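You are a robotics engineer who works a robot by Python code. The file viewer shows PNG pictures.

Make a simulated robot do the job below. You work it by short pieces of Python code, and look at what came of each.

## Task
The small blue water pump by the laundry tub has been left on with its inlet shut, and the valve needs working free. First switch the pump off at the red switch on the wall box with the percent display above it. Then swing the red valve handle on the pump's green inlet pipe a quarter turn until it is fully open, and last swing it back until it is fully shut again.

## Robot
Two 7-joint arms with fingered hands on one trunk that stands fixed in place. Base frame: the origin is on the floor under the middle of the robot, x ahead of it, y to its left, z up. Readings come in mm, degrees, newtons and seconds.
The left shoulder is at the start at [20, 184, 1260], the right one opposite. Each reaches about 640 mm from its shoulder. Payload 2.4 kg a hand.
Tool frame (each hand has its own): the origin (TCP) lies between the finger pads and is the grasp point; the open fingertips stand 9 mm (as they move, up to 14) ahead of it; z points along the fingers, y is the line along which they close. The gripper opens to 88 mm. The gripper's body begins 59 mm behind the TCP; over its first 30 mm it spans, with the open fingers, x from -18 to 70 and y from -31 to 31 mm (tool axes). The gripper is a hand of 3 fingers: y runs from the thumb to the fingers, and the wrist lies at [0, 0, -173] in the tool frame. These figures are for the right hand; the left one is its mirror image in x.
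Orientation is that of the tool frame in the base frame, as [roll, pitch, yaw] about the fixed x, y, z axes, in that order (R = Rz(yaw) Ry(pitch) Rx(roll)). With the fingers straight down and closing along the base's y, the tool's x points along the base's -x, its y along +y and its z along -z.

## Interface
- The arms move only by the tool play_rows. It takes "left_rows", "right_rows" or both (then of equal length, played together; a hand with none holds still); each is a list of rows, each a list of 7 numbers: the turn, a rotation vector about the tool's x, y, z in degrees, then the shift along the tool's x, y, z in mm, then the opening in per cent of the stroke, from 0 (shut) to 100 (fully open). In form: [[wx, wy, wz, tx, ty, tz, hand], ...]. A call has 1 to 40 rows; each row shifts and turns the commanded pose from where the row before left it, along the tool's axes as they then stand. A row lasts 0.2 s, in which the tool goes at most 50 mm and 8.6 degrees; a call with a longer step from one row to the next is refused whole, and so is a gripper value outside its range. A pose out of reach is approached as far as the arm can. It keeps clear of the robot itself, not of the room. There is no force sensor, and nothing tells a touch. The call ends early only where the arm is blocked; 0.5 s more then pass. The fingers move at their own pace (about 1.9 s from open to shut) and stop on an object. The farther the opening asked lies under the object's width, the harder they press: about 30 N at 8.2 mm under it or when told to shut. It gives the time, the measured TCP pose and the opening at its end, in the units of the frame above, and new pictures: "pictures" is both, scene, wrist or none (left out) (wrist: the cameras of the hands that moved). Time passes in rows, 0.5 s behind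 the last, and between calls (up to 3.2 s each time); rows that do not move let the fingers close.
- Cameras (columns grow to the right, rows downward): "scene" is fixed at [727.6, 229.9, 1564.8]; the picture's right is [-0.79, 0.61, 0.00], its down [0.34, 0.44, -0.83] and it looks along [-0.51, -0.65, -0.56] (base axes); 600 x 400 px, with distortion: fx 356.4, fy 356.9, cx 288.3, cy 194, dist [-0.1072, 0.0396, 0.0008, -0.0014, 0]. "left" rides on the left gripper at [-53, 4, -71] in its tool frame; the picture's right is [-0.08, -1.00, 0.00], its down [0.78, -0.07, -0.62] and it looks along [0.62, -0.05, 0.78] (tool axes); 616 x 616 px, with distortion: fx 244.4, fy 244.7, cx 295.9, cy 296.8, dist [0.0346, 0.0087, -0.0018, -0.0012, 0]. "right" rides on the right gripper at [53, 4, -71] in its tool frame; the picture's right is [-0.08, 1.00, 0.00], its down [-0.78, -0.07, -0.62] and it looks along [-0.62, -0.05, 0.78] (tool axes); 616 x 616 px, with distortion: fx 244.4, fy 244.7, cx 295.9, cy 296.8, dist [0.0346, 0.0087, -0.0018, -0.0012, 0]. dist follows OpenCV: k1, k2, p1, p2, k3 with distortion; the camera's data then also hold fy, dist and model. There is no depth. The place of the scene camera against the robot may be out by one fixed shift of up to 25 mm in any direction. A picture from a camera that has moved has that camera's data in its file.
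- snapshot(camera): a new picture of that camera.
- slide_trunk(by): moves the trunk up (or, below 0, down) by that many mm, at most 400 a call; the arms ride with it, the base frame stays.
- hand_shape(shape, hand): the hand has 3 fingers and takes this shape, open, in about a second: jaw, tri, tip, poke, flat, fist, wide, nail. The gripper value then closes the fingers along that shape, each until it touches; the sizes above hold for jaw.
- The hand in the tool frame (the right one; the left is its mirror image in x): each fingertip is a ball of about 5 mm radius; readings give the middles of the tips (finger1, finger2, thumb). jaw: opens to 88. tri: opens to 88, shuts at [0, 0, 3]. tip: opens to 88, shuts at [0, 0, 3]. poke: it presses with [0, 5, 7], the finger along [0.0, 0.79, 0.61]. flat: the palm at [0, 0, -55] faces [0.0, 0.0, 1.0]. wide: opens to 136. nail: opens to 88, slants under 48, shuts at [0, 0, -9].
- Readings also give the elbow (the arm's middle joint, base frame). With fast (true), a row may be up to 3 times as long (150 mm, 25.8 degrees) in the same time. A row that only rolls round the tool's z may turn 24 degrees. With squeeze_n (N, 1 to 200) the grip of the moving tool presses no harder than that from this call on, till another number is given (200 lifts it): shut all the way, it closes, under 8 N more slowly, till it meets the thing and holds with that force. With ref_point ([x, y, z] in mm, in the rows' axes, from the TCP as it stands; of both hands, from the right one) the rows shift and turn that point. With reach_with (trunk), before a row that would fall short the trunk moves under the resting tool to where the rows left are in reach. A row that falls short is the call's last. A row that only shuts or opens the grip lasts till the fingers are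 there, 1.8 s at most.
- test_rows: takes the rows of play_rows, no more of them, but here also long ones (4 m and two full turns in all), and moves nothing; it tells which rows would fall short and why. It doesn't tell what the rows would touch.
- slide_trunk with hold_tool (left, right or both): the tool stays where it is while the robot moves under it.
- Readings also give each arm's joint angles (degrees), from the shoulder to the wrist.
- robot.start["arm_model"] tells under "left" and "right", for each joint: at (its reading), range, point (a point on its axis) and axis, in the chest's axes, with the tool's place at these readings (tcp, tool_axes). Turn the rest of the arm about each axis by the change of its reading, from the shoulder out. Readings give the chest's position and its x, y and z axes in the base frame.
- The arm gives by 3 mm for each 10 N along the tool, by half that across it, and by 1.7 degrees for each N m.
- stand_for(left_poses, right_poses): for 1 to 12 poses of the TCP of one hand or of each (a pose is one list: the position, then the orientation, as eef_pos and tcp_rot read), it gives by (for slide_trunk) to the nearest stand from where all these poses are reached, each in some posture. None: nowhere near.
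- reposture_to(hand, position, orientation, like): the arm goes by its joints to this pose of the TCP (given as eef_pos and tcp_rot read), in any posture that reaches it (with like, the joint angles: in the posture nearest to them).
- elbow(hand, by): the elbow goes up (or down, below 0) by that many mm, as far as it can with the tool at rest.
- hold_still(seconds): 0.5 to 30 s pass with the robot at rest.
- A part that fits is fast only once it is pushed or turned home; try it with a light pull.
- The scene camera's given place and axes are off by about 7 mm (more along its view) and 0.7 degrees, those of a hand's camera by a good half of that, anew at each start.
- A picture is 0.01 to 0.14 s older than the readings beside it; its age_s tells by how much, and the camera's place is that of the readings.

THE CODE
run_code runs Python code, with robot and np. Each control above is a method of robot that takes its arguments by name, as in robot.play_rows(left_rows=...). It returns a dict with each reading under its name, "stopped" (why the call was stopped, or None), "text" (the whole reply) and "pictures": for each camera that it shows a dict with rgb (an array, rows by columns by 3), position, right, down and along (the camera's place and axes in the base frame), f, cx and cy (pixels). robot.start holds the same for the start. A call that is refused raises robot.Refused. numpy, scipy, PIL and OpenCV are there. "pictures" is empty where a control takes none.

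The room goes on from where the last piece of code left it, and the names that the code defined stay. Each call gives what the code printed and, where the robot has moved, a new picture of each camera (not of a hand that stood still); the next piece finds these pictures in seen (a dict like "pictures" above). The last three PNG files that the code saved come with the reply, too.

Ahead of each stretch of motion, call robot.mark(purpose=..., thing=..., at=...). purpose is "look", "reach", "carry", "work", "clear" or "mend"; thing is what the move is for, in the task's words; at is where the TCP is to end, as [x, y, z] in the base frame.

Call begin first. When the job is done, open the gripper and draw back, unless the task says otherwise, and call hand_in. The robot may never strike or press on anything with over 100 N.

Request:
begin()

```text
The code runs in /workdir/runs/start0.
t: 0.0
left_eef_pos: [271.5, -52.1, 1375.5]
left_tcp_rot: [-180.0, 0.0, -180.0]
left_finger_gap: 87.8
left_shape: jaw
left_fingertips: [[-8.0, 48.9, 3.3], [7.7, 48.5, 3.6], [0.1, -50.2, 3.1]]
left_joint angles: [142.0, -12.4, 82.7, 40.4, 139.4, 115.2, -29.0]
left_elbow: [163.3, 104.1, 1435.0]
right_eef_pos: [109.7, -452.3, 1255.0]
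right_tcp_rot: [180.0, -0.1, -180.0]
right_finger_gap: 87.7
right_shape: jaw
right_fingertips: [[8.2, 48.7, 4.2], [-8.1, 49.8, 4.0], [-0.4, -50.2, 3.5]]
right_joint angles: [135.6, 7.5, -102.7, 102.8, -135.0, 84.5, -23.3]
right_elbow: [180.4, -242.6, 1431.3]
trunk travel left (down, up): [-473.0, 357.0]
chest position: [-0.6, 0.0, 1259.4]
chest axes: [[1.0, -0.0002, -0.0002], [0.0002, 1.0, 0.0001], [0.0002, -0.0001, 1.0]]
at 0 s; pictures: scene, right, left
```

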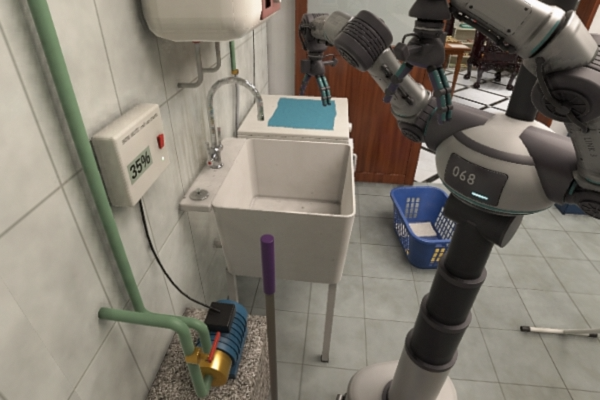

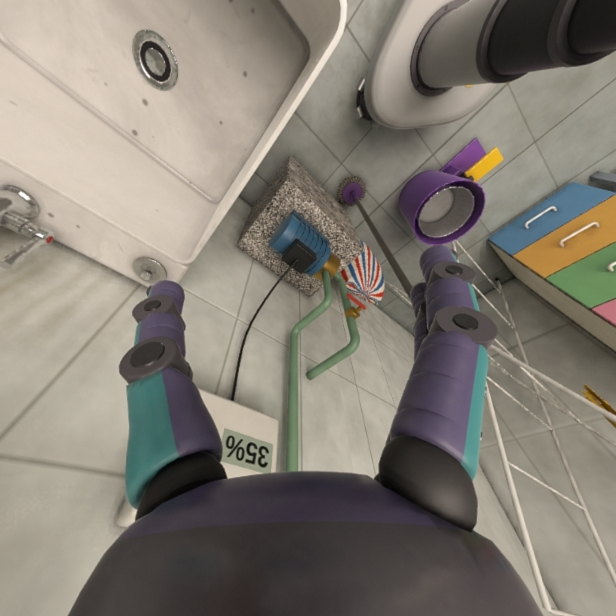

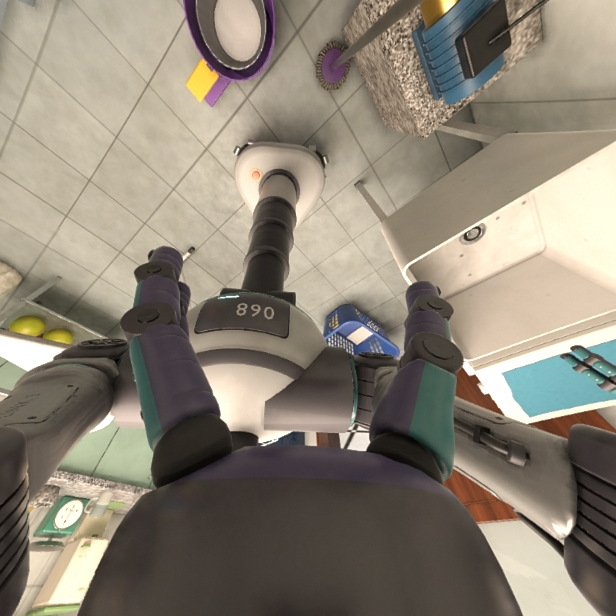

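```python
import numpy as np, cv2
from PIL import Image
S=robot.start
print(S.keys())
for k,p in S['pictures'].items():
    print(k,{a:(b if a!='rgb' else b.shape) for a,b in p.items()})
print(S['arm_model'])
def crop(p,x0,y0,x1,y1,s,name):
    im=Image.fromarray(p['rgb'][y0:y1,x0:x1]).resize(((x1-x0)*s,(y1-y0)*s),Image.BICUBIC)
    im.save(name)
P0=S['pictures']
crop(P0['scene'],0,0,600,400,2,'a.png')
crop(P0['scene'],140,270,290,400,7,'b.png')
crop(P0['right'],240,160,440,400,5,'c.png')
```

```text
dict_keys(['stopped', 'text', 't', 'left_eef_pos', 'left_tcp_rot', 'left_finger_gap', 'left_shape', 'left_fingertips', 'left_joint angles', 'left_elbow', 'right_eef_pos', 'right_tcp_rot', 'right_finger_gap', 'right_shape', 'right_fingertips', 'right_joint angles', 'right_elbow', 'trunk travel left (down, up)', 'chest position', 'chest axes', 'pictures', 'arm_model'])
scene {'position': array([ 727.6,  229.9, 1564.8]), 'right': array([-0.7885,  0.615 ,  0.    ]), 'down': array([ 0.3434,  0.4403, -0.8296]), 'along': array([-0.5102, -0.6542, -0.5583]), 'f': 356.4, 'cx': 288.3, 'cy': 194.0, 'fy': 356.9, 'dist': array([-0.1072,  0.0396,  0.0008, -0.0014,  0.    ]), 'model': 'radial', 'age_s': 0.076, 'rgb': (400, 600, 3)}
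right {'position': array([  55.1, -446.6, 1325. ]), 'right': array([8.380e-02, 9.965e-01, 5.000e-04]), 'down': array([ 0.782 , -0.0661,  0.6197]), 'along': array([ 0.6176, -0.0515, -0.7848]), 'f': 244.4, 'cx': 295.9, 'cy': 296.8, 'fy': 244.7, 'dist': array([ 0.0346,  0.0087, -0.0018, -0.0012,  0.    ]), 'model': 'radial', 'age_s': 0.027, 'rgb': (616, 616, 3)}
left {'position': array([ 322.4,  -47.7, 1447. ]), 'right': array([ 8.300e-02, -9.965e-01,  9.000e-04]), 'down': array([-0.7806, -0.0644,  0.6217]), 'along': array([-0.6195, -0.0523, -0.7832]), 'f': 244.4, 'cx': 295.9, 'cy': 296.8, 'fy': 244.7, 'dist': array([ 0.0346,  0.0087, -0.0018, -0.0012,  0.    ]), 'model': 'radial', 'age_s': 0.034, 'rgb': (616, 616, 3)}
{'left': {'at': [142.04, -12.45, 82.66, 40.35, 139.4, 115.16, -28.96], 'range': [[-66.0, 170.0], [-23.0, 147.0], [-147.0, 147.0], [2.0, 144.0], [-164.0, 164.0], [-115.0, 115.0], [-172.0, 172.0]], 'point': [[19.7, 123.4, 0.2], [19.7, 184.5, 0.2], [62.8, 169.0, 55.5], [162.6, 107.6, 177.9], [204.3, 67.4, 226.1], [270.1, -51.4, 290.2], [270.1, -51.5, 235.2]], 'axis': [[0.0, -1.0, 0.0001], [-0.7885, 0.0001, 0.615], [-0.6005, 0.2155, -0.77], [0.799, 0.1247, -0.5883], [-0.4378, 0.7913, -0.4269], [0.8749, 0.4842, 0.0003], [-0.0012, 0.0015, 1.0]], 'slides': [False, False, False, False, False, False, False], 'tcp': [270.3, -51.7, 117.1], 'tool_axes': [[-1.0, 0.0, -0.0012], [0.0, 1.0, -0.0015], [0.0012, -0.0015, -1.0]]}, 'right': {'at': [135.58, 7.48, -102.72, 102.81, -135.04, 84.52, -23.33], 'range': [[-66.0, 170.0], [-23.0, 147.0], [-147.0, 147.0], [2.0, 144.0], [-164.0, 164.0], [-115.0, 115.0], [-172.0, 172.0]], 'point': [[19.7, -123.0, 0.3], [19.7, -184.1, 0.3], [69.5, -193.5, 51.1], [179.3, -240.6, 171.3], [167.7, -314.1, 183.1], [108.6, -451.4, 168.8], [108.6, -451.4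, 113.8]], 'axis': [[0.0, -1.0, 0.0001], [0.7143, -0.0001, -0.6998], [0.6939, -0.1301, 0.7083], [0.6767, -0.2185, -0.7031], [-0.3939, -0.9142, -0.0951], [0.9184, -0.3958, 0.0004], [0.0002, -0.0006, -1.0]], 'slides': [False, False, False, False, False, False, False], 'tcp': [108.6, -451.5, -4.3], 'tool_axes': [[-1.0, -0.0003, -0.0002], [-0.0003, 1.0, -0.0006], [0.0002, -0.0006, -1.0]]}}
at 0 s; pictures: a.png, b.png, c.png
```

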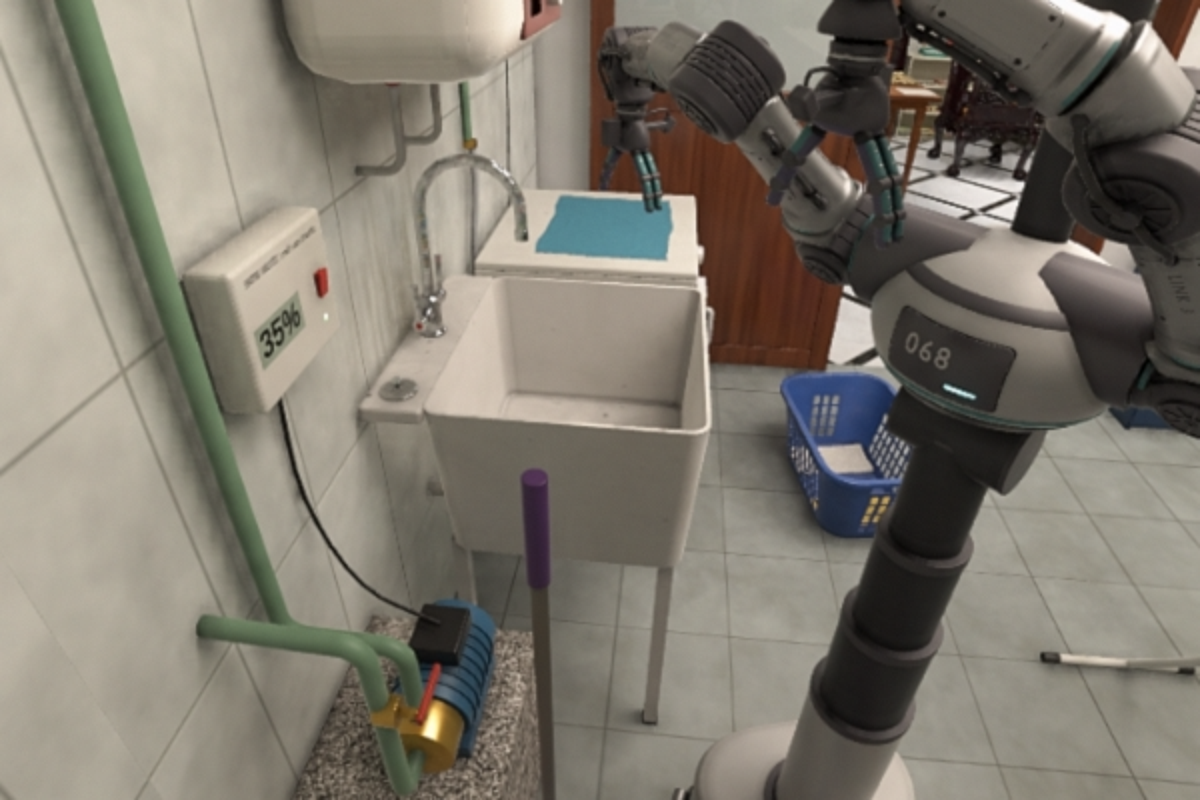

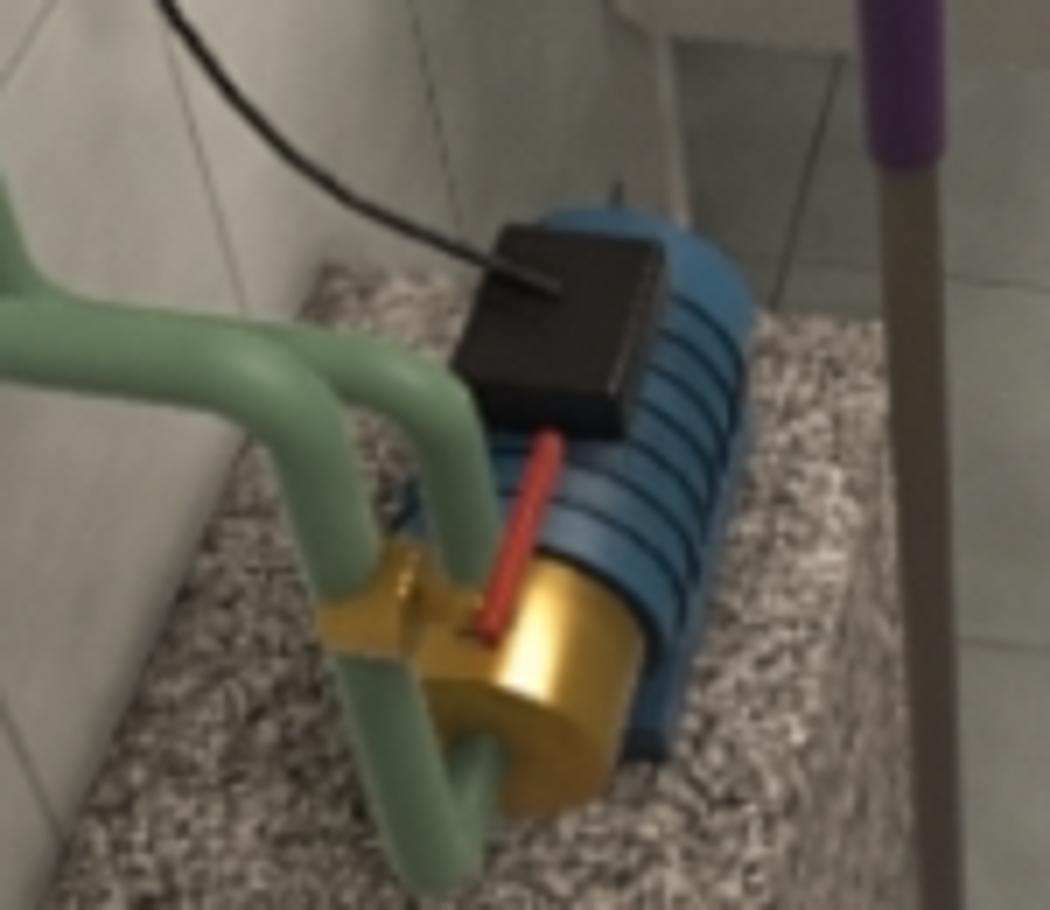

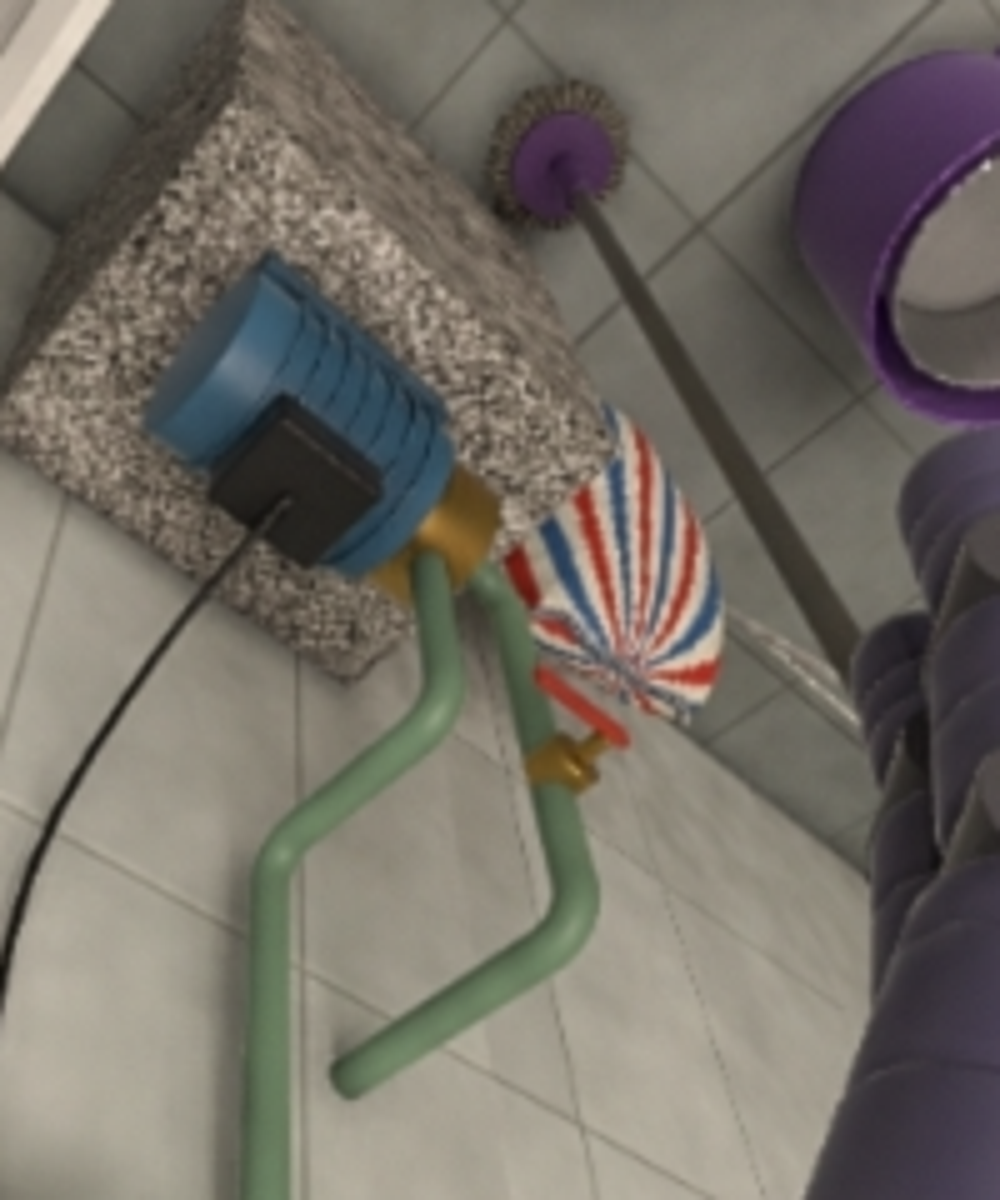

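```python
def ray(p,u,v):
    K=np.array([[p['f'],0,p['cx']],[0,p['fy'],p['cy']],[0,0,1]])
    n=cv2.undistortPointsIter(np.array([[[u,v]]],float),K,np.array(p['dist'],float),None,None,(cv2.TERM_CRITERIA_COUNT|cv2.TERM_CRITERIA_EPS,100,1e-9))[0,0]
    d=n[0]*np.array(p['right'])+n[1]*np.array(p['down'])+np.array(p['along'])
    return np.array(p['position'],float),d/np.linalg.norm(d)
def tri(*obs):
    A=np.zeros((3,3));b=np.zeros(3);rs=[]
    for p,u,v in obs:
        o,d=ray(p,u,v);M=np.eye(3)-np.outer(d,d);A+=M;b+=M@o;rs.append((o,M))
    x=np.linalg.solve(A,b)
    return np.round(x,1),[round(float(np.linalg.norm(M@(x-o))),1) for o,M in rs]
def proj(p,X):
    X=np.atleast_2d(np.array(X,float))-np.array(p['position'])
    c=np.stack([X@np.array(p['right']),X@np.array(p['down']),X@np.array(p['along'])],1)
    K=np.array([[p['f'],0,p['cx']],[0,p['fy'],p['cy']],[0,0,1]])
    uv,_=cv2.projectPoints(c,np.zeros(3),np.zeros(3),K,np.array(p['dist'],float))
    return uv[:,0]
def onplane(p,u,v,n,d0):
    o,d=ray(p,u,v);n=np.array(n,float)
    return o+d*(d0-n@o)/(n@d)
def c2(x0,y0,s,u,v): return (x0+(u+.5)/s-.5,y0+(v+.5)/s-.5)
sc,rc,lc=P0['scene'],P0['right'],P0['left']
b=lambda u,v:(sc,)+c2(140,270,7,u,v)
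c=lambda u,v:(rc,)+c2(240,160,5,u,v)
a=lambda u,v:(sc,)+c2(0,0,2,u,v)
print('handle tip',tri(b(550,435),c(540,675)))
print('handle root',tri(b(487,640),c(627,742)))
print('valve body',tri(b(365,610),c(556,765)))
print('pipe at wall',tri(a(203,627),c(345,1080)))
print('cable in',tri(b(560,292),c(288,497)))
print('pipe knee',tri(b(280,370),c(570,925)))
crop(sc,80,90,200,220,8,'a.png')
crop(rc,100,370,320,540,5,'b.png')
crop(lc,300,0,616,200,4,'c.png')
```

```text
handle tip (array([ 523.1, -330.6,  740.2]), [3.3, 3.3])
handle root (array([ 582.9, -271.9,  737.8]), [2.2, 2.2])
valve body (array([ 610.3, -314.2,  727. ]), [3.8, 3.8])
pipe at wall (array([ 757.3, -465.6,  857.3]), [3.4, 3.4])
cable in (array([ 453.7, -476.8,  622.4]), [2.0, 2.0])
pipe knee (array([ 613.2, -327.9,  858. ]), [2.1, 2.1])
at 0 s; pictures: a.png, b.png, c.png
```

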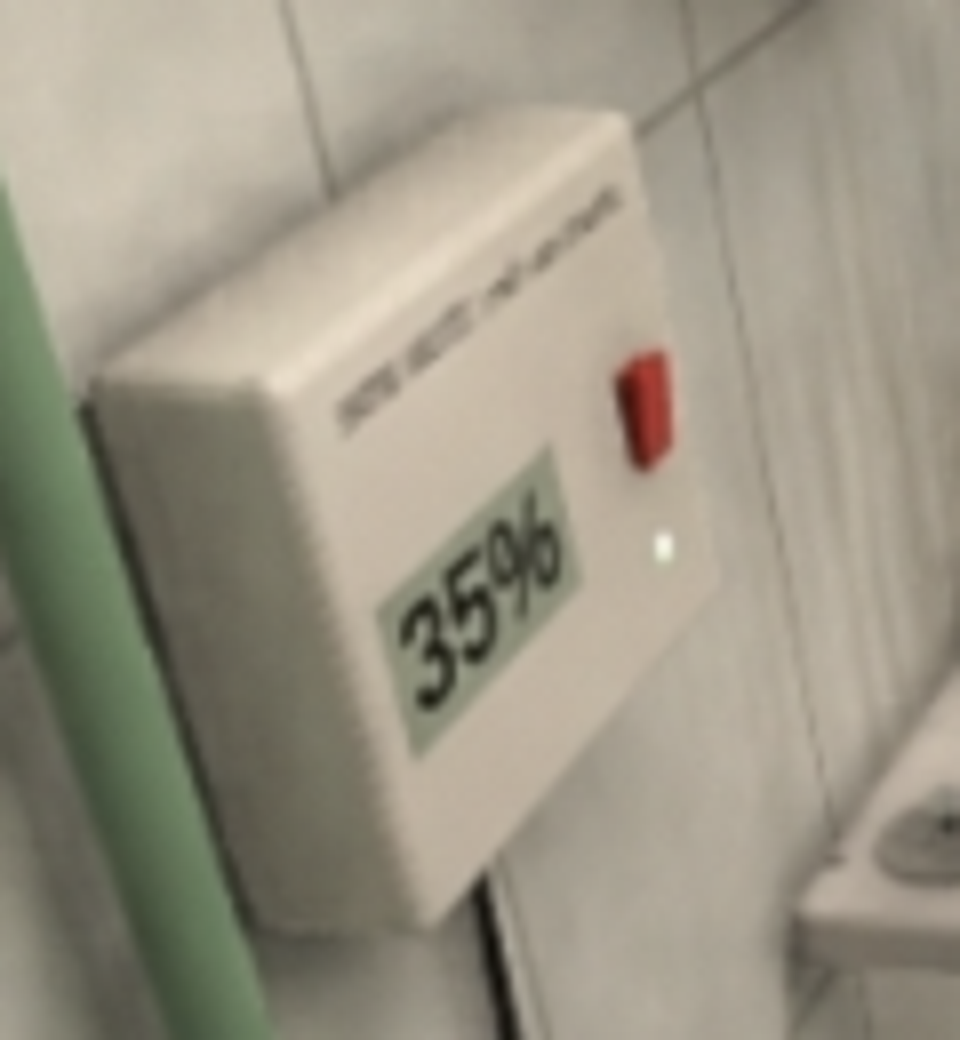

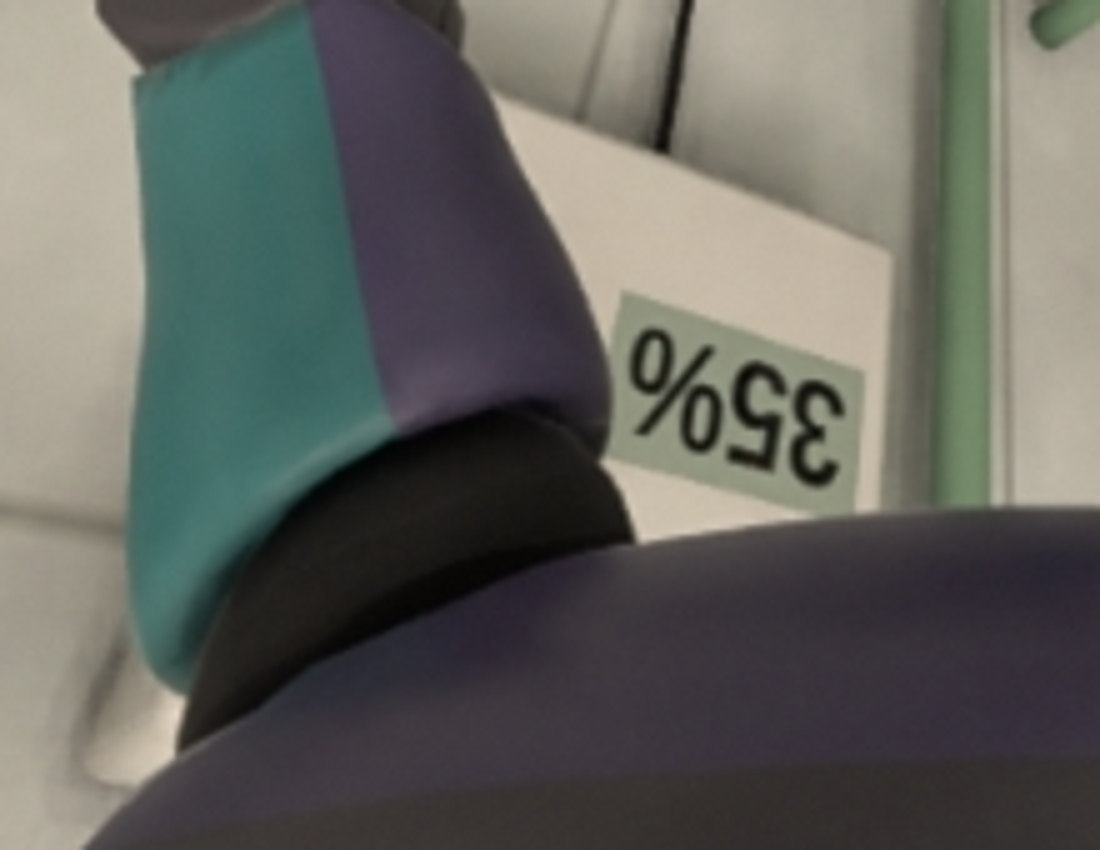

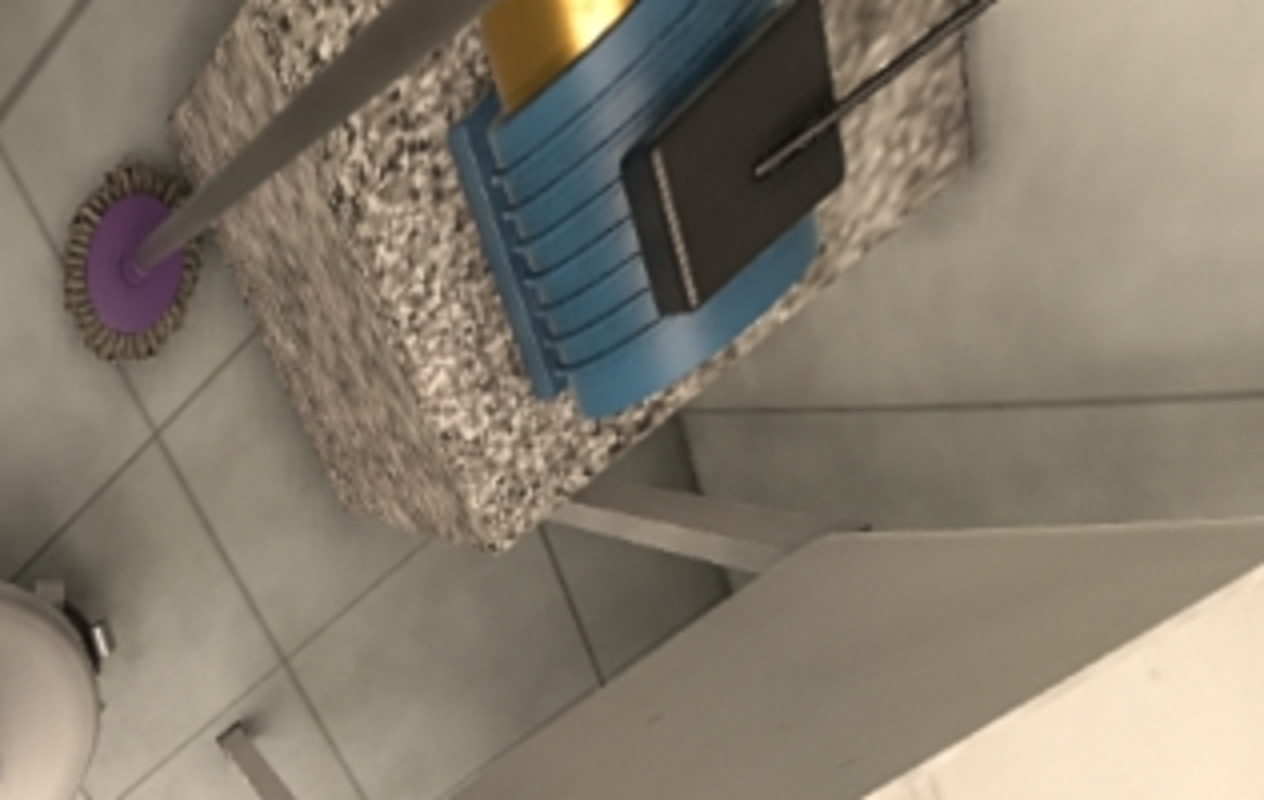

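```python
a=lambda u,v:(sc,)+c2(80,90,8,u,v)
b=lambda u,v:(rc,)+c2(100,370,5,u,v)
l=lambda u,v:(lc,)+c2(300,0,4,u,v)
print('disp BL',tri(a(416,760),b(865,372)))
print('disp BR',tri(a(582,585),b(622,292)))
print('box BL',tri(a(425,925),b(893,250)))
print('cable in 3',tri((sc,)+c2(140,270,7,560,292),(rc,)+c2(240,160,5,288,497),l(757,175)))
print('cable in r/l',tri((rc,)+c2(240,160,5,288,497),l(757,175)))
print('mop foot',tri((rc,)+c2(240,160,5,563,172),l(137,265)))
print('plinth corner',tri((rc,)+c2(240,160,5,240,105),l(497,550)))
# floor tile directions
f=lambda o:onplane(*o,[0,0,1],0)
p1=f(l(0,150));p2=f(l(157,432));p3=f(l(285,660));p4=f(l(20,575));p5=f(l(430,542))
print(p1,p2,p3,p4,p5)
for u,v in((p1,p3),(p4,p2),(p3,p5)):print(np.degrees(np.arctan2(*(v-u)[[1,0]])))
crop(sc,240,220,320,400,6,'a.png')
crop(rc,320,150,616,616,2,'b.png')
crop(lc,0,0,616,616,2,'c.png')
```

```text
disp BL (array([ 590.2, -540.3, 1121.8]), [4.2, 4.2])
disp BR (array([ 512.2, -618.2, 1120.7]), [2.9, 2.9])
box BL (array([ 601.3, -534.1, 1070.1]), [5.1, 5.1])
cable in 3 (array([ 447.8, -478.3,  623.3]), [6.9, 4.5, 9.9])
cable in r/l (array([ 437.7, -472.6,  643. ]), [3.0, 3.0])
mop foot (array([ 429.4, -197.8,   62.5]), [3.6, 3.6])
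plinth corner (array([ 254.2, -488.9,  451.6]), [2.1, 2.1])
[497.5134861  -50.63455734   0.        ] [ 301.74891445 -250.51266928    0.        ] [  88.91717263 -463.11715015    0.        ] [ 154.12133054 -107.33983311    0.        ] [ 223.78696236 -602.89641612    0.        ]
-134.72881322422018
-44.12235930725658
-46.02407893834096
at 0 s; pictures: a.png, b.png, c.png
```

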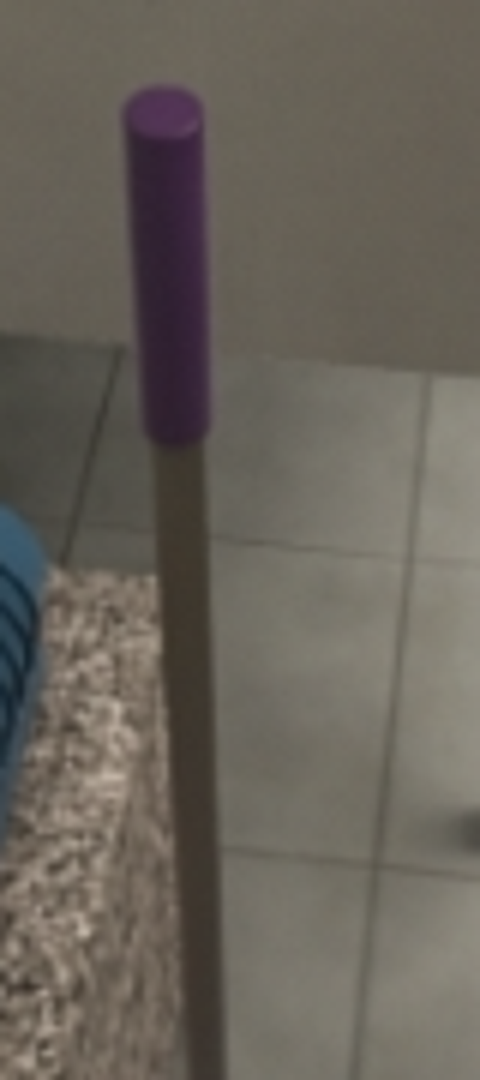

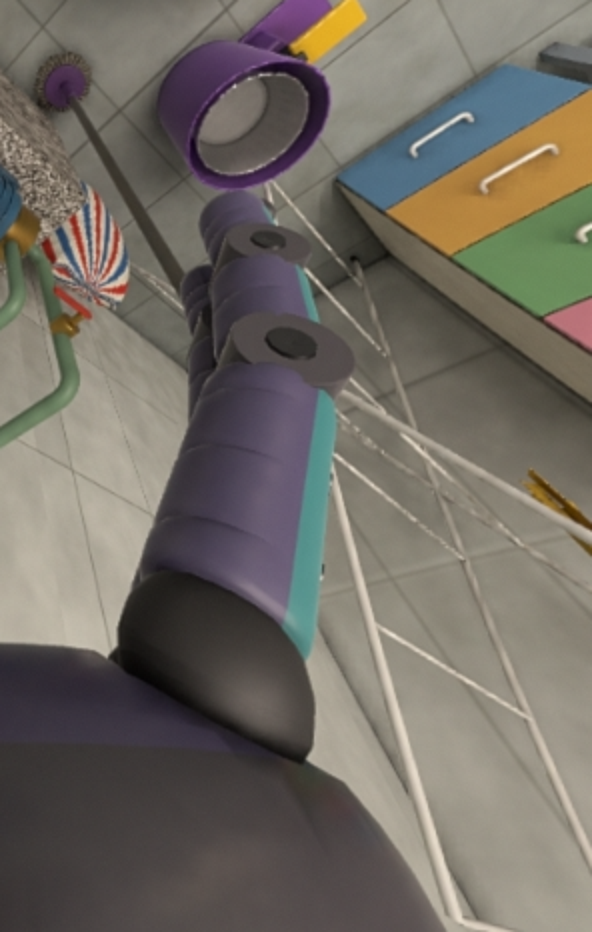

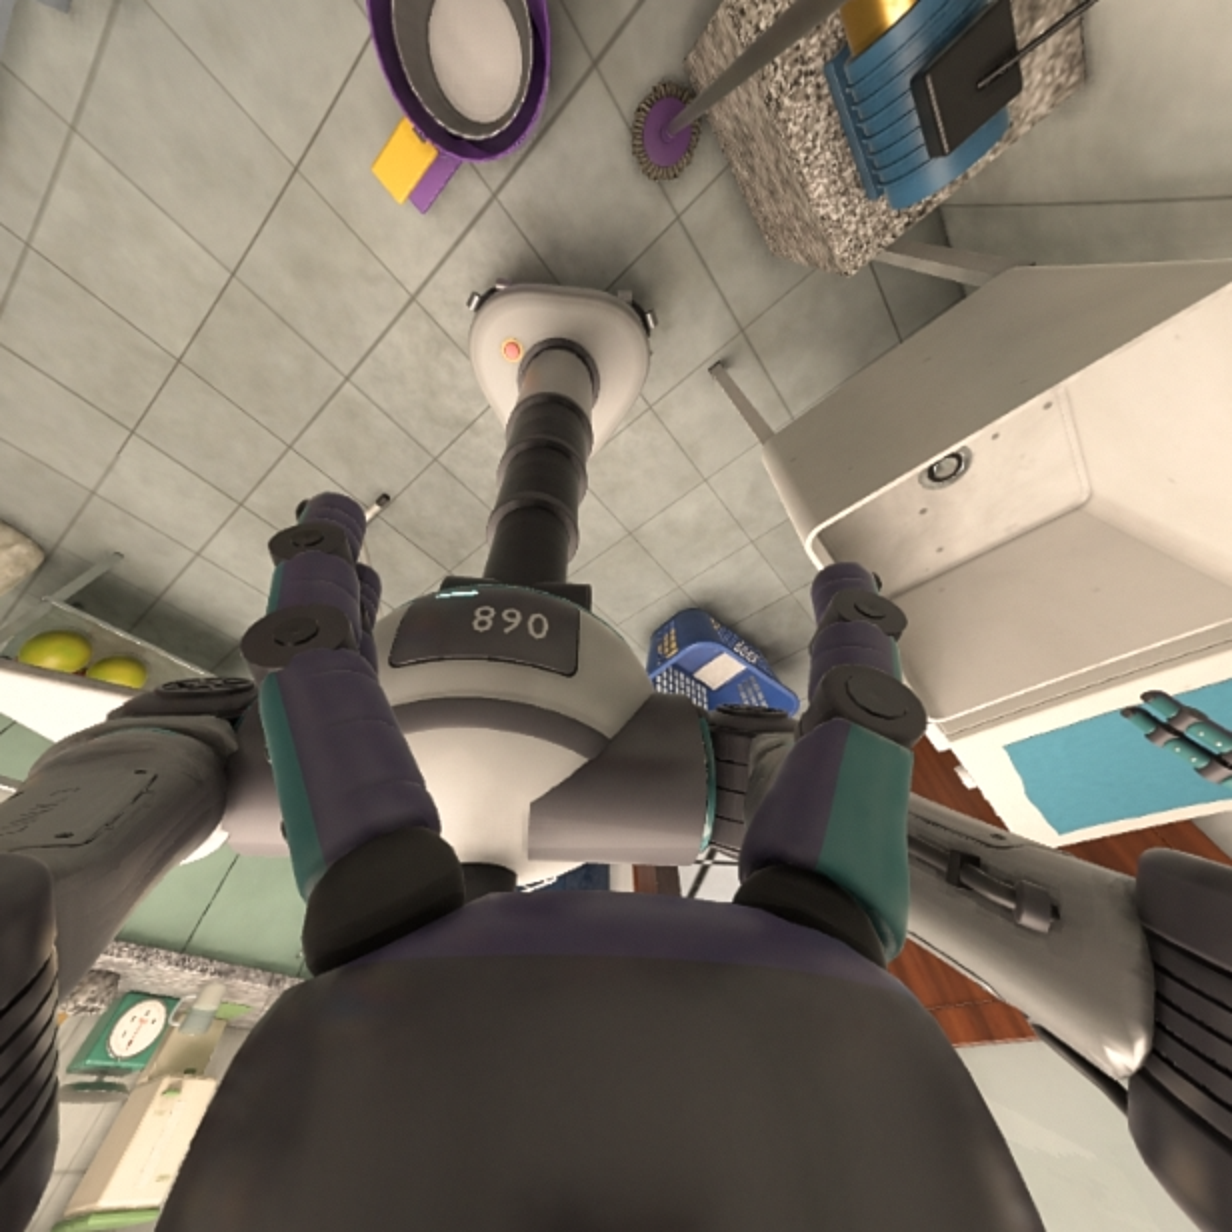

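```python
from scipy.spatial.transform import Rotation as Rot
N=np.array([1,-1,0])/2**.5; T=np.array([1,1,0])/2**.5; Z=np.array([0,0,1.])
def w(x): x=np.array(x,float); return np.round(np.array([x@N,x@T,x[2]]),1)
def B(n,t,z): return n*N+t*T+z*Z
for nm,uv,n0 in (('sw top',(650,358),790),('sw bot',(657,462),795),('led',(663,547),799),('box TL',(280,390),799),('box TR',(628,122),799),('box BR',(718,590),799),('box BL',(425,925),799)):
    print(nm,w(onplane(*a(*uv),N,n0)))
# mop line: planes from the three cameras
def plane(p,uv1,uv2):
    o,d1=ray(p,*uv1);_,d2=ray(p,*uv2);n=np.cross(d1,d2);n/=np.linalg.norm(n);return n,n@o
pl=[plane(sc,c2(240,220,6,165,115),c2(240,220,6,207,1075)),plane(rc,c2(240,160,5,580,205),c2(240,160,5,845,665)),plane(lc,c2(300,0,4,150,255),c2(300,0,4,440,0))]
for z in (60,400,700,1000,1200):
    A=np.array([p[0][:2] for p in pl]);bb=np.array([p[1]-p[0][2]*z for p in pl]);x=np.linalg.lstsq(A,bb,rcond=None)[0]
    print(z,x.round(1),w([*x,z]),(A@x-bb).round(1),proj(sc,[*x,z]).round(1))
def Rm(rpy): return Rot.from_euler('xyz',rpy,degrees=True).as_matrix()
im=cv2.resize(sc['rgb'][0:140,280:480],None,fx=6,fy=6,interpolation=cv2.INTER_CUBIC)
for h in('left','right'):
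    R=Rm(S[h+'_tcp_rot']);p=np.array(S[h+'_eef_pos'])
    for ft in S[h+'_fingertips']:
        uv=proj(sc,p+R@np.array(ft))[0];print(h,uv)
        cv2.circle(im,(int((uv[0]-280+.5)*6),int((uv[1]+.5)*6)),4,(255,0,0),-1)
Image.fromarray(im).save('a.png')
crop(rc,0,0,380,310,3,'b.png')
crop(sc,160,60,380,300,5,'c.png')
```

```text
sw top [ 790.  -130.1 1179. ]
sw bot [ 795.  -129.7 1140.9]
led [ 799.  -129.  1108.6]
box TL [ 799.    52.2 1252.5]
box TR [ 799.  -163.3 1247.8]
box BR [ 799.  -161.1 1074.1]
box BL [ 799.    56.1 1081.5]
60 [ 436.  -205.6] [453.7 162.9  60. ] [-5.8  5.5 -2.4] [[277.9 449.6]]
400 [ 436.8 -206. ] [454.5 163.2 400. ] [-4.   3.8 -1.7] [[275.8 408.5]]
700 [ 437.5 -206.4] [455.3 163.4 700. ] [-2.5  2.3 -1. ] [[273.1 356.5]]
1000 [ 438.3 -206.7] [ 456.1  163.7 1000. ] [-0.9  0.9 -0.4] [[269.2 277.9]]
1200 [ 438.7 -207. ] [ 456.6  163.9 1200. ] [ 0.1 -0.1  0.1] [[265.4 200.2]]
left [437.73007287 125.07538743]
left [443.41365677 122.64410008]
left [386.01188587 103.7435507 ]
right [328.69613179 103.20054611]
right [324.34917913 104.56516691]
right [301.55285022  93.80491881]
at 0 s; pictures: a.png, b.png, c.png
```

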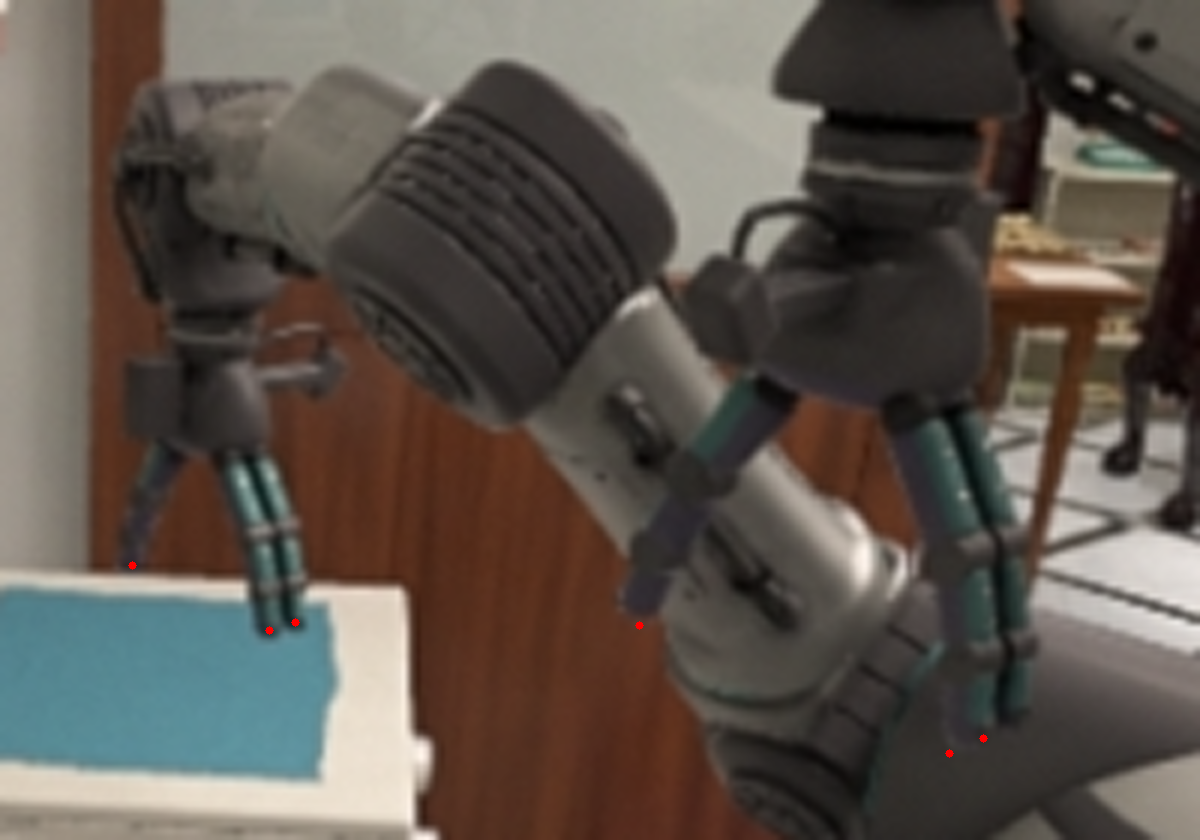

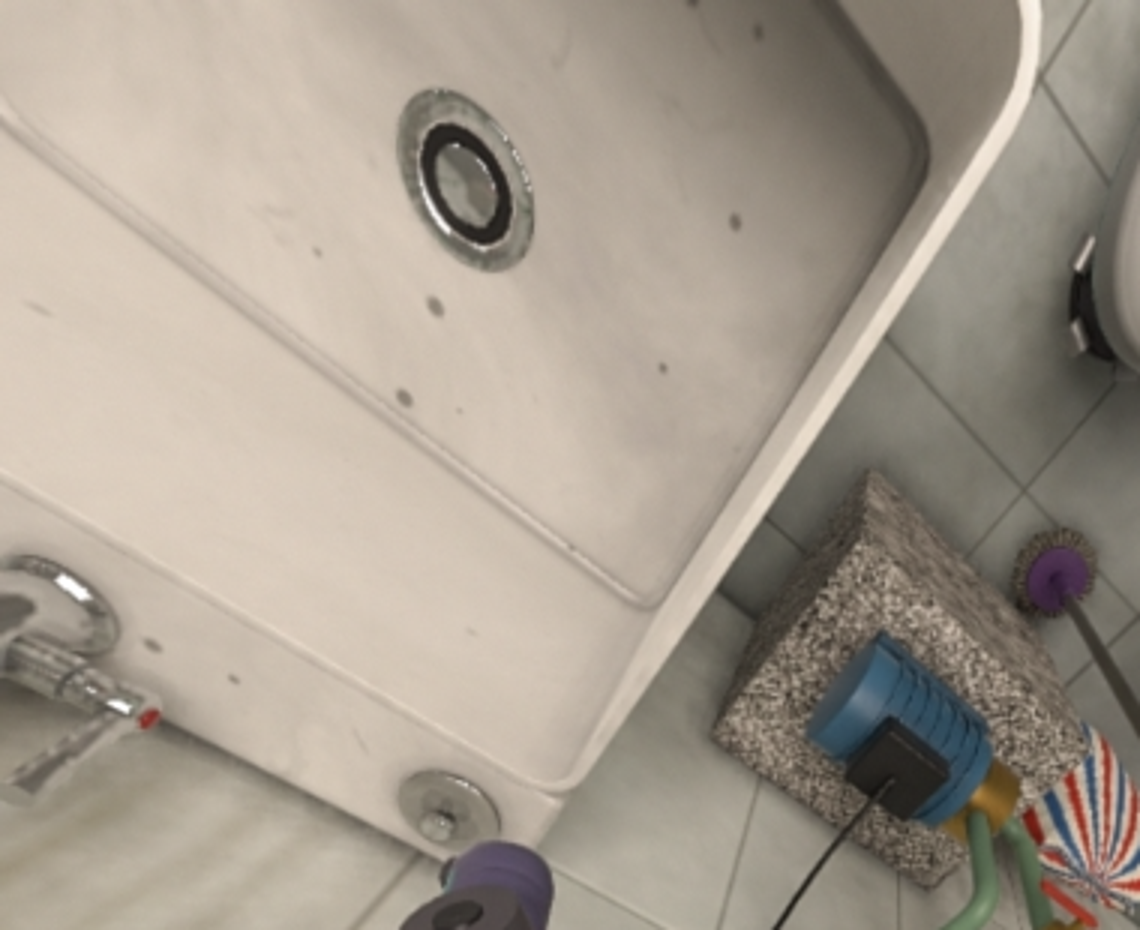

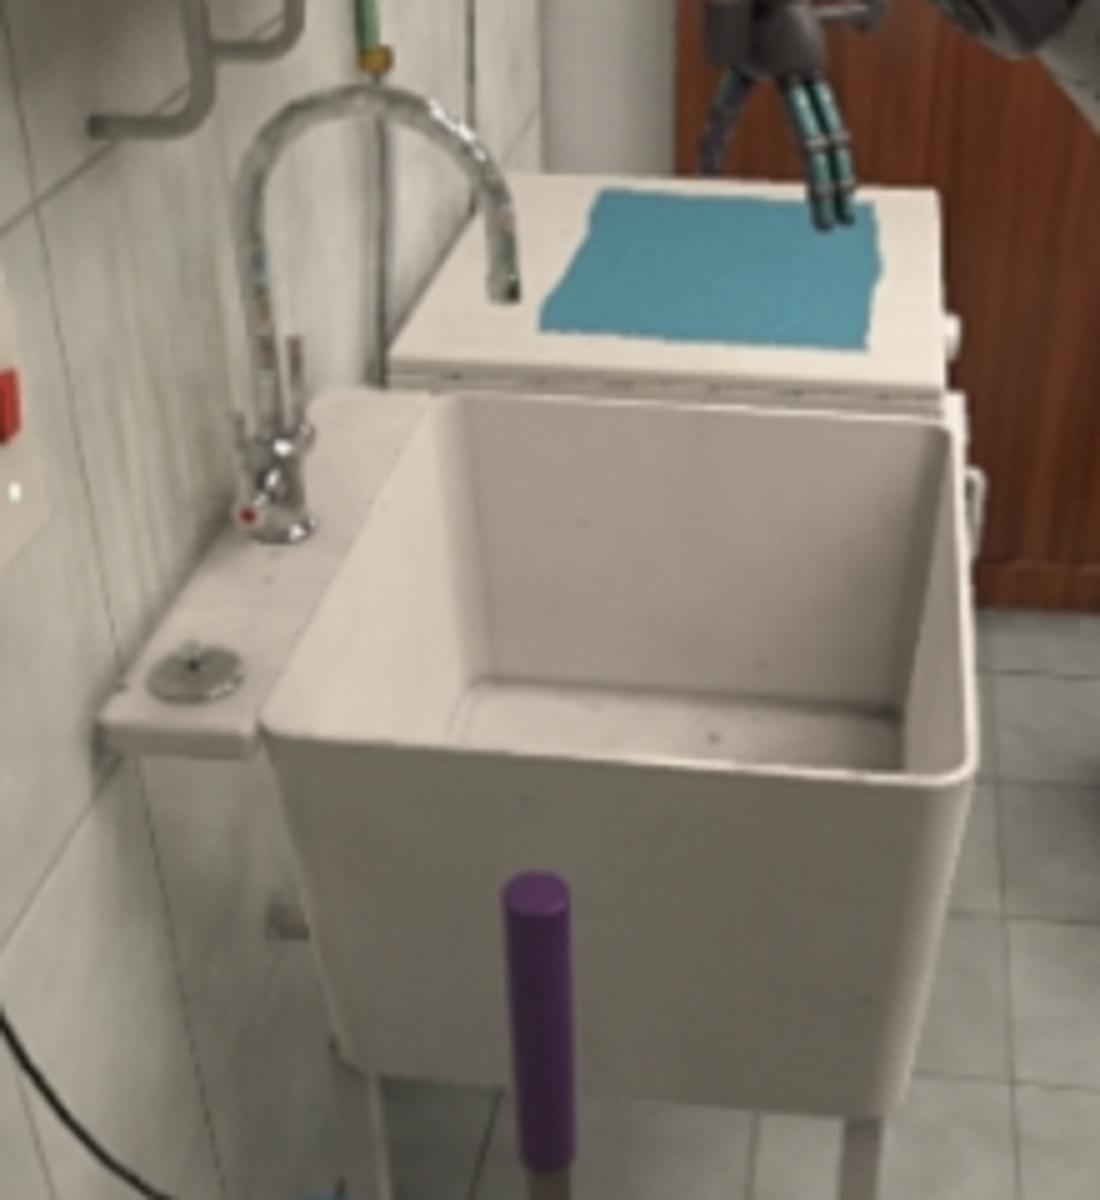

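```python
from scipy.optimize import least_squares
def adj(p,v):
    q=dict(p);Rr=Rot.from_rotvec(np.radians(v[3:6])).as_matrix()
    q['position']=np.array(p['position'])+v[:3]
    for k in('right','down','along'):q[k]=Rr@np.array(p[k])
    return q
pts={
'htip':[(0,c2(140,270,7,550,435)),(1,c2(240,160,5,540,675))],
'hroot':[(0,c2(140,270,7,487,640)),(1,c2(240,160,5,627,742))],
'vbody':[(0,c2(140,270,7,368,610)),(1,c2(240,160,5,556,765))],
'pwall':[(0,c2(0,0,2,203,627)),(1,c2(240,160,5,345,1080))],
'cable':[(0,c2(140,270,7,560,292)),(1,c2(240,160,5,288,497)),(2,c2(300,0,4,757,175))],
'dBL':[(0,c2(80,90,8,416,760)),(1,c2(100,370,5,865,372))],
'dBR':[(0,c2(80,90,8,582,585)),(1,c2(100,370,5,622,292))],
'mopf':[(1,c2(240,160,5,563,172)),(2,c2(300,0,4,137,265))],
'plinth':[(1,c2(240,160,5,240,105)),(2,c2(300,0,4,497,550))],
'tapred':[(0,c2(160,60,5,248,516)),(1,c2(0,0,3,149,718))],
'plug':[(0,c2(160,60,5,194,650)),(1,c2(0,0,3,438,826))],
'tubBack':[(0,c2(160,60,5,262,727)),(1,c2(0,0,3,565,792))],
'tubFront':[(0,c2(160,60,5,965,775)),(1,c2(0,0,3,1030,70)),(2,c2(0,0,2,810,535))],
'drain':[(1,c2(0,0,3,466,183)),(2,c2(0,0,2,946,467))],
'spot':[(0,c2(160,60,5,713,737))],
}
del pts['spot']
known=[]
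for h,uvs in(('left',[(965,728),(1005,712),(640,600)]),('right',[(292,618),(266,626),(132,557)])):
    R=Rm(S[h+'_tcp_rot']);p=np.array(S[h+'_eef_pos'])
    for ft,uv in zip(S[h+'_fingertips'],uvs):known.append((p+R@np.array(ft),c2(280,0,6,*uv)))
cams0=[sc,rc,lc];names=list(pts)
X0=np.array([tri(*[(cams0[i],)+uv for i,uv in pts[k]])[0] for k in names])
def res(v):
    cs=[adj(cams0[i],v[6*i:6*i+6]) for i in range(3)]
    X=v[18:].reshape(-1,3);r=[]
    for k,x in zip(names,X):
        for i,uv in pts[k]: r+=list((proj(cs[i],x)[0]-uv)/(0.7 if not k.startswith('tub') else 2))
    for x,uv in known:r+=list((proj(cs[0],x)[0]-uv)/1.0)
    r+=list(v[:3]/12)+list(v[3:6]/0.5)+list(v[6:9]/2.5)+list(v[9:12]/.3)+list(v[12:15]/2.5)+list(v[15:18]/.3)
    return np.array(r)
sol=least_squares(res,np.r_[np.zeros(18),X0.ravel()],loss='soft_l1')
print(sol.x[:18].reshape(3,6).round(2),np.abs(sol.fun).max())
for k,x in zip(names,sol.x[18:].reshape(-1,3)):print(k,x.round(0),w(x))
sc2=adj(sc,sol.x[:6]);rc2=adj(rc,sol.x[6:12]);lc2=adj(lc,sol.x[12:18])
```

```text
[[-11.37  -6.36 -18.04  -0.31   0.59   0.23]
 [ -0.35  -0.45  -0.27  -0.14   0.07   0.25]
 [  1.33   0.23   0.62   0.08  -0.33  -0.16]] 1.5031367987382633
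htip [ 512. -331.  748.] [595.9 128.5 747.8]
hroot [ 570. -273.  745.] [596.1 210.7 745.3]
vbody [ 597. -314.  735.] [643.9 200.2 735.1]
pwall [ 742. -461.  862.] [851.2 198.9 861.8]
cable [ 442. -475.  633.] [648.4 -23.1 632.6]
dBL [ 581. -536. 1121.] [ 789.7   32.2 1121. ]
dBR [ 505. -613. 1121.] [ 790.3  -76.6 1120.8]
mopf [ 438. -197.   34.] [448.5 170.3  33.8]
plinth [ 258. -492.  436.] [ 530.4 -166.   436.4]
tapred [ 222. -904.  902.] [ 796.  -482.5  902.3]
plug [ 323. -794.  876.] [ 790.1 -333.3  875.8]
tubBack [ 315. -708.  853.] [ 723.8 -277.9  852.9]
tubFront [ -10. -382.  857.] [ 263.4 -277.1  856.6]
drain [ -28. -765.  532.] [ 521.  -560.2  531.5]
at 0 s; pictures: none, as the robot has not moved
```

```python
AM=S['arm_model']
def fk(q,hand='right',chest=np.array([-0.6,0,1259.4])):
    m=AM[hand];R=np.eye(3);p=np.zeros(3);pts=[]
    for i in range(7):
        a=np.array(m['axis'][i]);a=a/np.linalg.norm(a);c=np.array(m['point'][i])
        pts.append(R@c+p+chest)
        Ri=Rot.from_rotvec(a*np.radians(q[i]-m['at'][i])).as_matrix()
        p=R@(c-Ri@c)+p;R=R@Ri
    return R@np.array(m['tcp'])+p+chest,R@np.array(m['tool_axes']).T,np.array(pts)
p,R,pp=fk(S['right_joint angles']);print(p,R,pp)
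from scipy.optimize import minimize
rg=np.array(AM['right']['range'])
o=minimize(lambda q:-(fk(q)[0]@N),[90,45,0,10,0,0,0],bounds=rg);print(o.x.round(1),w(fk(o.x)[0]),fk(o.x)[1].round(2))
for nm,uv,n0 in (('sw top',(648,360),778),('sw bot',(660,457),783),('sw base top',(616,378),790),('sw base bot',(636,466),790),('led',(663,547),789)):
    print(nm,w(onplane(sc2,*c2(80,90,8,*uv),N,n0)))
def frame(z,xhint):
    z=np.array(z,float);z/=np.linalg.norm(z);x=np.array(xhint,float);x-=z*(x@z);x/=np.linalg.norm(x);return np.stack([x,np.cross(z,x),z],1)
def rpy(R):return list(Rot.from_matrix(R).as_euler('xyz',degrees=True))
for n0 in(765,772,776,780,785):
  for xh in(-Z,Z,T):
    r=robot.stand_for(right_poses=[list(B(n0,-128,1175))+rpy(frame(N,xh))])
    print(n0,xh.round(1),r['text'] if isinstance(r,dict) else r)
```

```text
[ 108.10837552 -451.62995639 1255.03139608] [[-9.99999493e-01  1.65301045e-04  1.05661486e-03]
 [ 1.64552363e-04  9.99999874e-01 -8.22065600e-04]
 [-1.05693033e-03 -8.21831408e-04 -9.99999304e-01]] [[  19.1        -123.         1259.7       ]
 [  19.10000213 -184.1        1259.7       ]
 [  68.87996663 -193.52482969 1310.51503438]
 [ 178.63267938 -240.68358189 1430.73518301]
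 [ 167.03772248 -314.18944077 1442.50360202]
 [ 107.96011096 -451.49152716 1428.13130612]
 [ 108.00722284 -451.50374142 1373.13132765]]
[98.8 45.3 -0.1 13.   0.   6.8 -0. ] [ 779.8 -116.7 1259.7] [[ 0.7  -0.08  0.71]
 [ 0.7  -0.08 -0.71]
 [ 0.11  0.99  0.  ]]
sw top [ 778.  -124.3 1177.4]
sw bot [ 783.  -128.9 1140.5]
sw base top [ 790.  -123.5 1170.9]
sw base bot [ 790.  -124.9 1138.8]
led [ 789.  -129.9 1106.3]
solution.py:74: UserWarning: Gimbal lock detected. Setting third angle to zero since it is not possible to uniquely determine all angles.
765 [-0. -0. -1.] by: None
765 [0. 0. 1.] by: None
765 [0.7 0.7 0. ] by: None
772 [-0. -0. -1.] by: None
772 [0. 0. 1.] by: None
772 [0.7 0.7 0. ] by: None
776 [-0. -0. -1.] by: None
776 [0. 0. 1.] by: None
776 [0.7 0.7 0. ] by: None
780 [-0. -0. -1.] by: None
780 [0. 0. 1.] by: None
780 [0.7 0.7 0. ] by: None
785 [-0. -0. -1.] by: None
785 [0. 0. 1.] by: None
785 [0.7 0.7 0. ] by: None
at 0 s; pictures: scene
```

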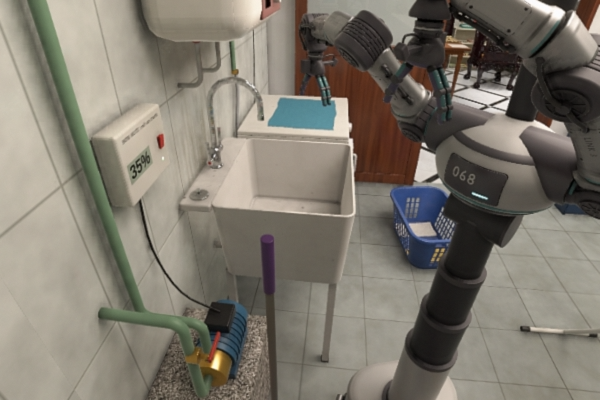

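```python
import warnings;warnings.filterwarnings('ignore')
def rel(p0,R0,p1,R1,g):
    return list(np.degrees(Rot.from_matrix(R0.T@R1).as_rotvec()))+list(R0.T@(np.array(p1)-np.array(p0)))+[g]
for n0 in(720,740,750,755,760):
    r=robot.stand_for(right_poses=[list(B(n0,-128,1175))+rpy(frame(N,-Z+0.01*T))])
    print(n0,r['text'])
p0=np.array(S['right_eef_pos']);R0=Rm(S['right_tcp_rot'])
for n0,z in((740,1260),(760,1260),(770,1260),(776,1260),(780,1260),(770,1175)):
    r=robot.test_rows(right_rows=[rel(p0,R0,B(n0,-125,z),frame(N,-Z),100)])
    print(n0,z,r['text'])
```

```text
720 by: -100.0
740 by: -100.0
750 by: -100.0
755 by: -100.0
760 by: None
740 1260 every row is in reach
right fingertips at the last pose, as now bent (base frame): [[472.0, -579.0, 1253.0], [472.0, -579.0, 1269.0], [401.0, -648.0, 1261.0]]
760 1260 every row is in reach
right fingertips at the last pose, as now bent (base frame): [[486.0, -593.0, 1253.0], [486.0, -593.0, 1269.0], [415.0, -663.0, 1261.0]]
770 1260 every row is in reach
right fingertips at the last pose, as now bent (base frame): [[493.0, -600.0, 1253.0], [493.0, -600.0, 1269.0], [422.0, -670.0, 1261.0]]
776 1260 every row is in reach
right fingertips at the last pose, as now bent (base frame): [[497.0, -605.0, 1253.0], [497.0, -605.0, 1269.0], [426.0, -674.0, 1261.0]]
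780 1260 every row is in reach
right fingertips at the last pose, as now bent (base frame): [[500.0, -607.0, 1253.0], [500.0, -607.0, 1269.0], [429.0, -677.0, 1261.0]]
770 1175 every row is in reach
right fingertips at the last pose, as now bent (base frame): [[493.0, -600.0, 1168.0], [493.0, -600.0, 1184.0], [422.0, -670.0, 1176.0]]
at 0 s; pictures: scene
```

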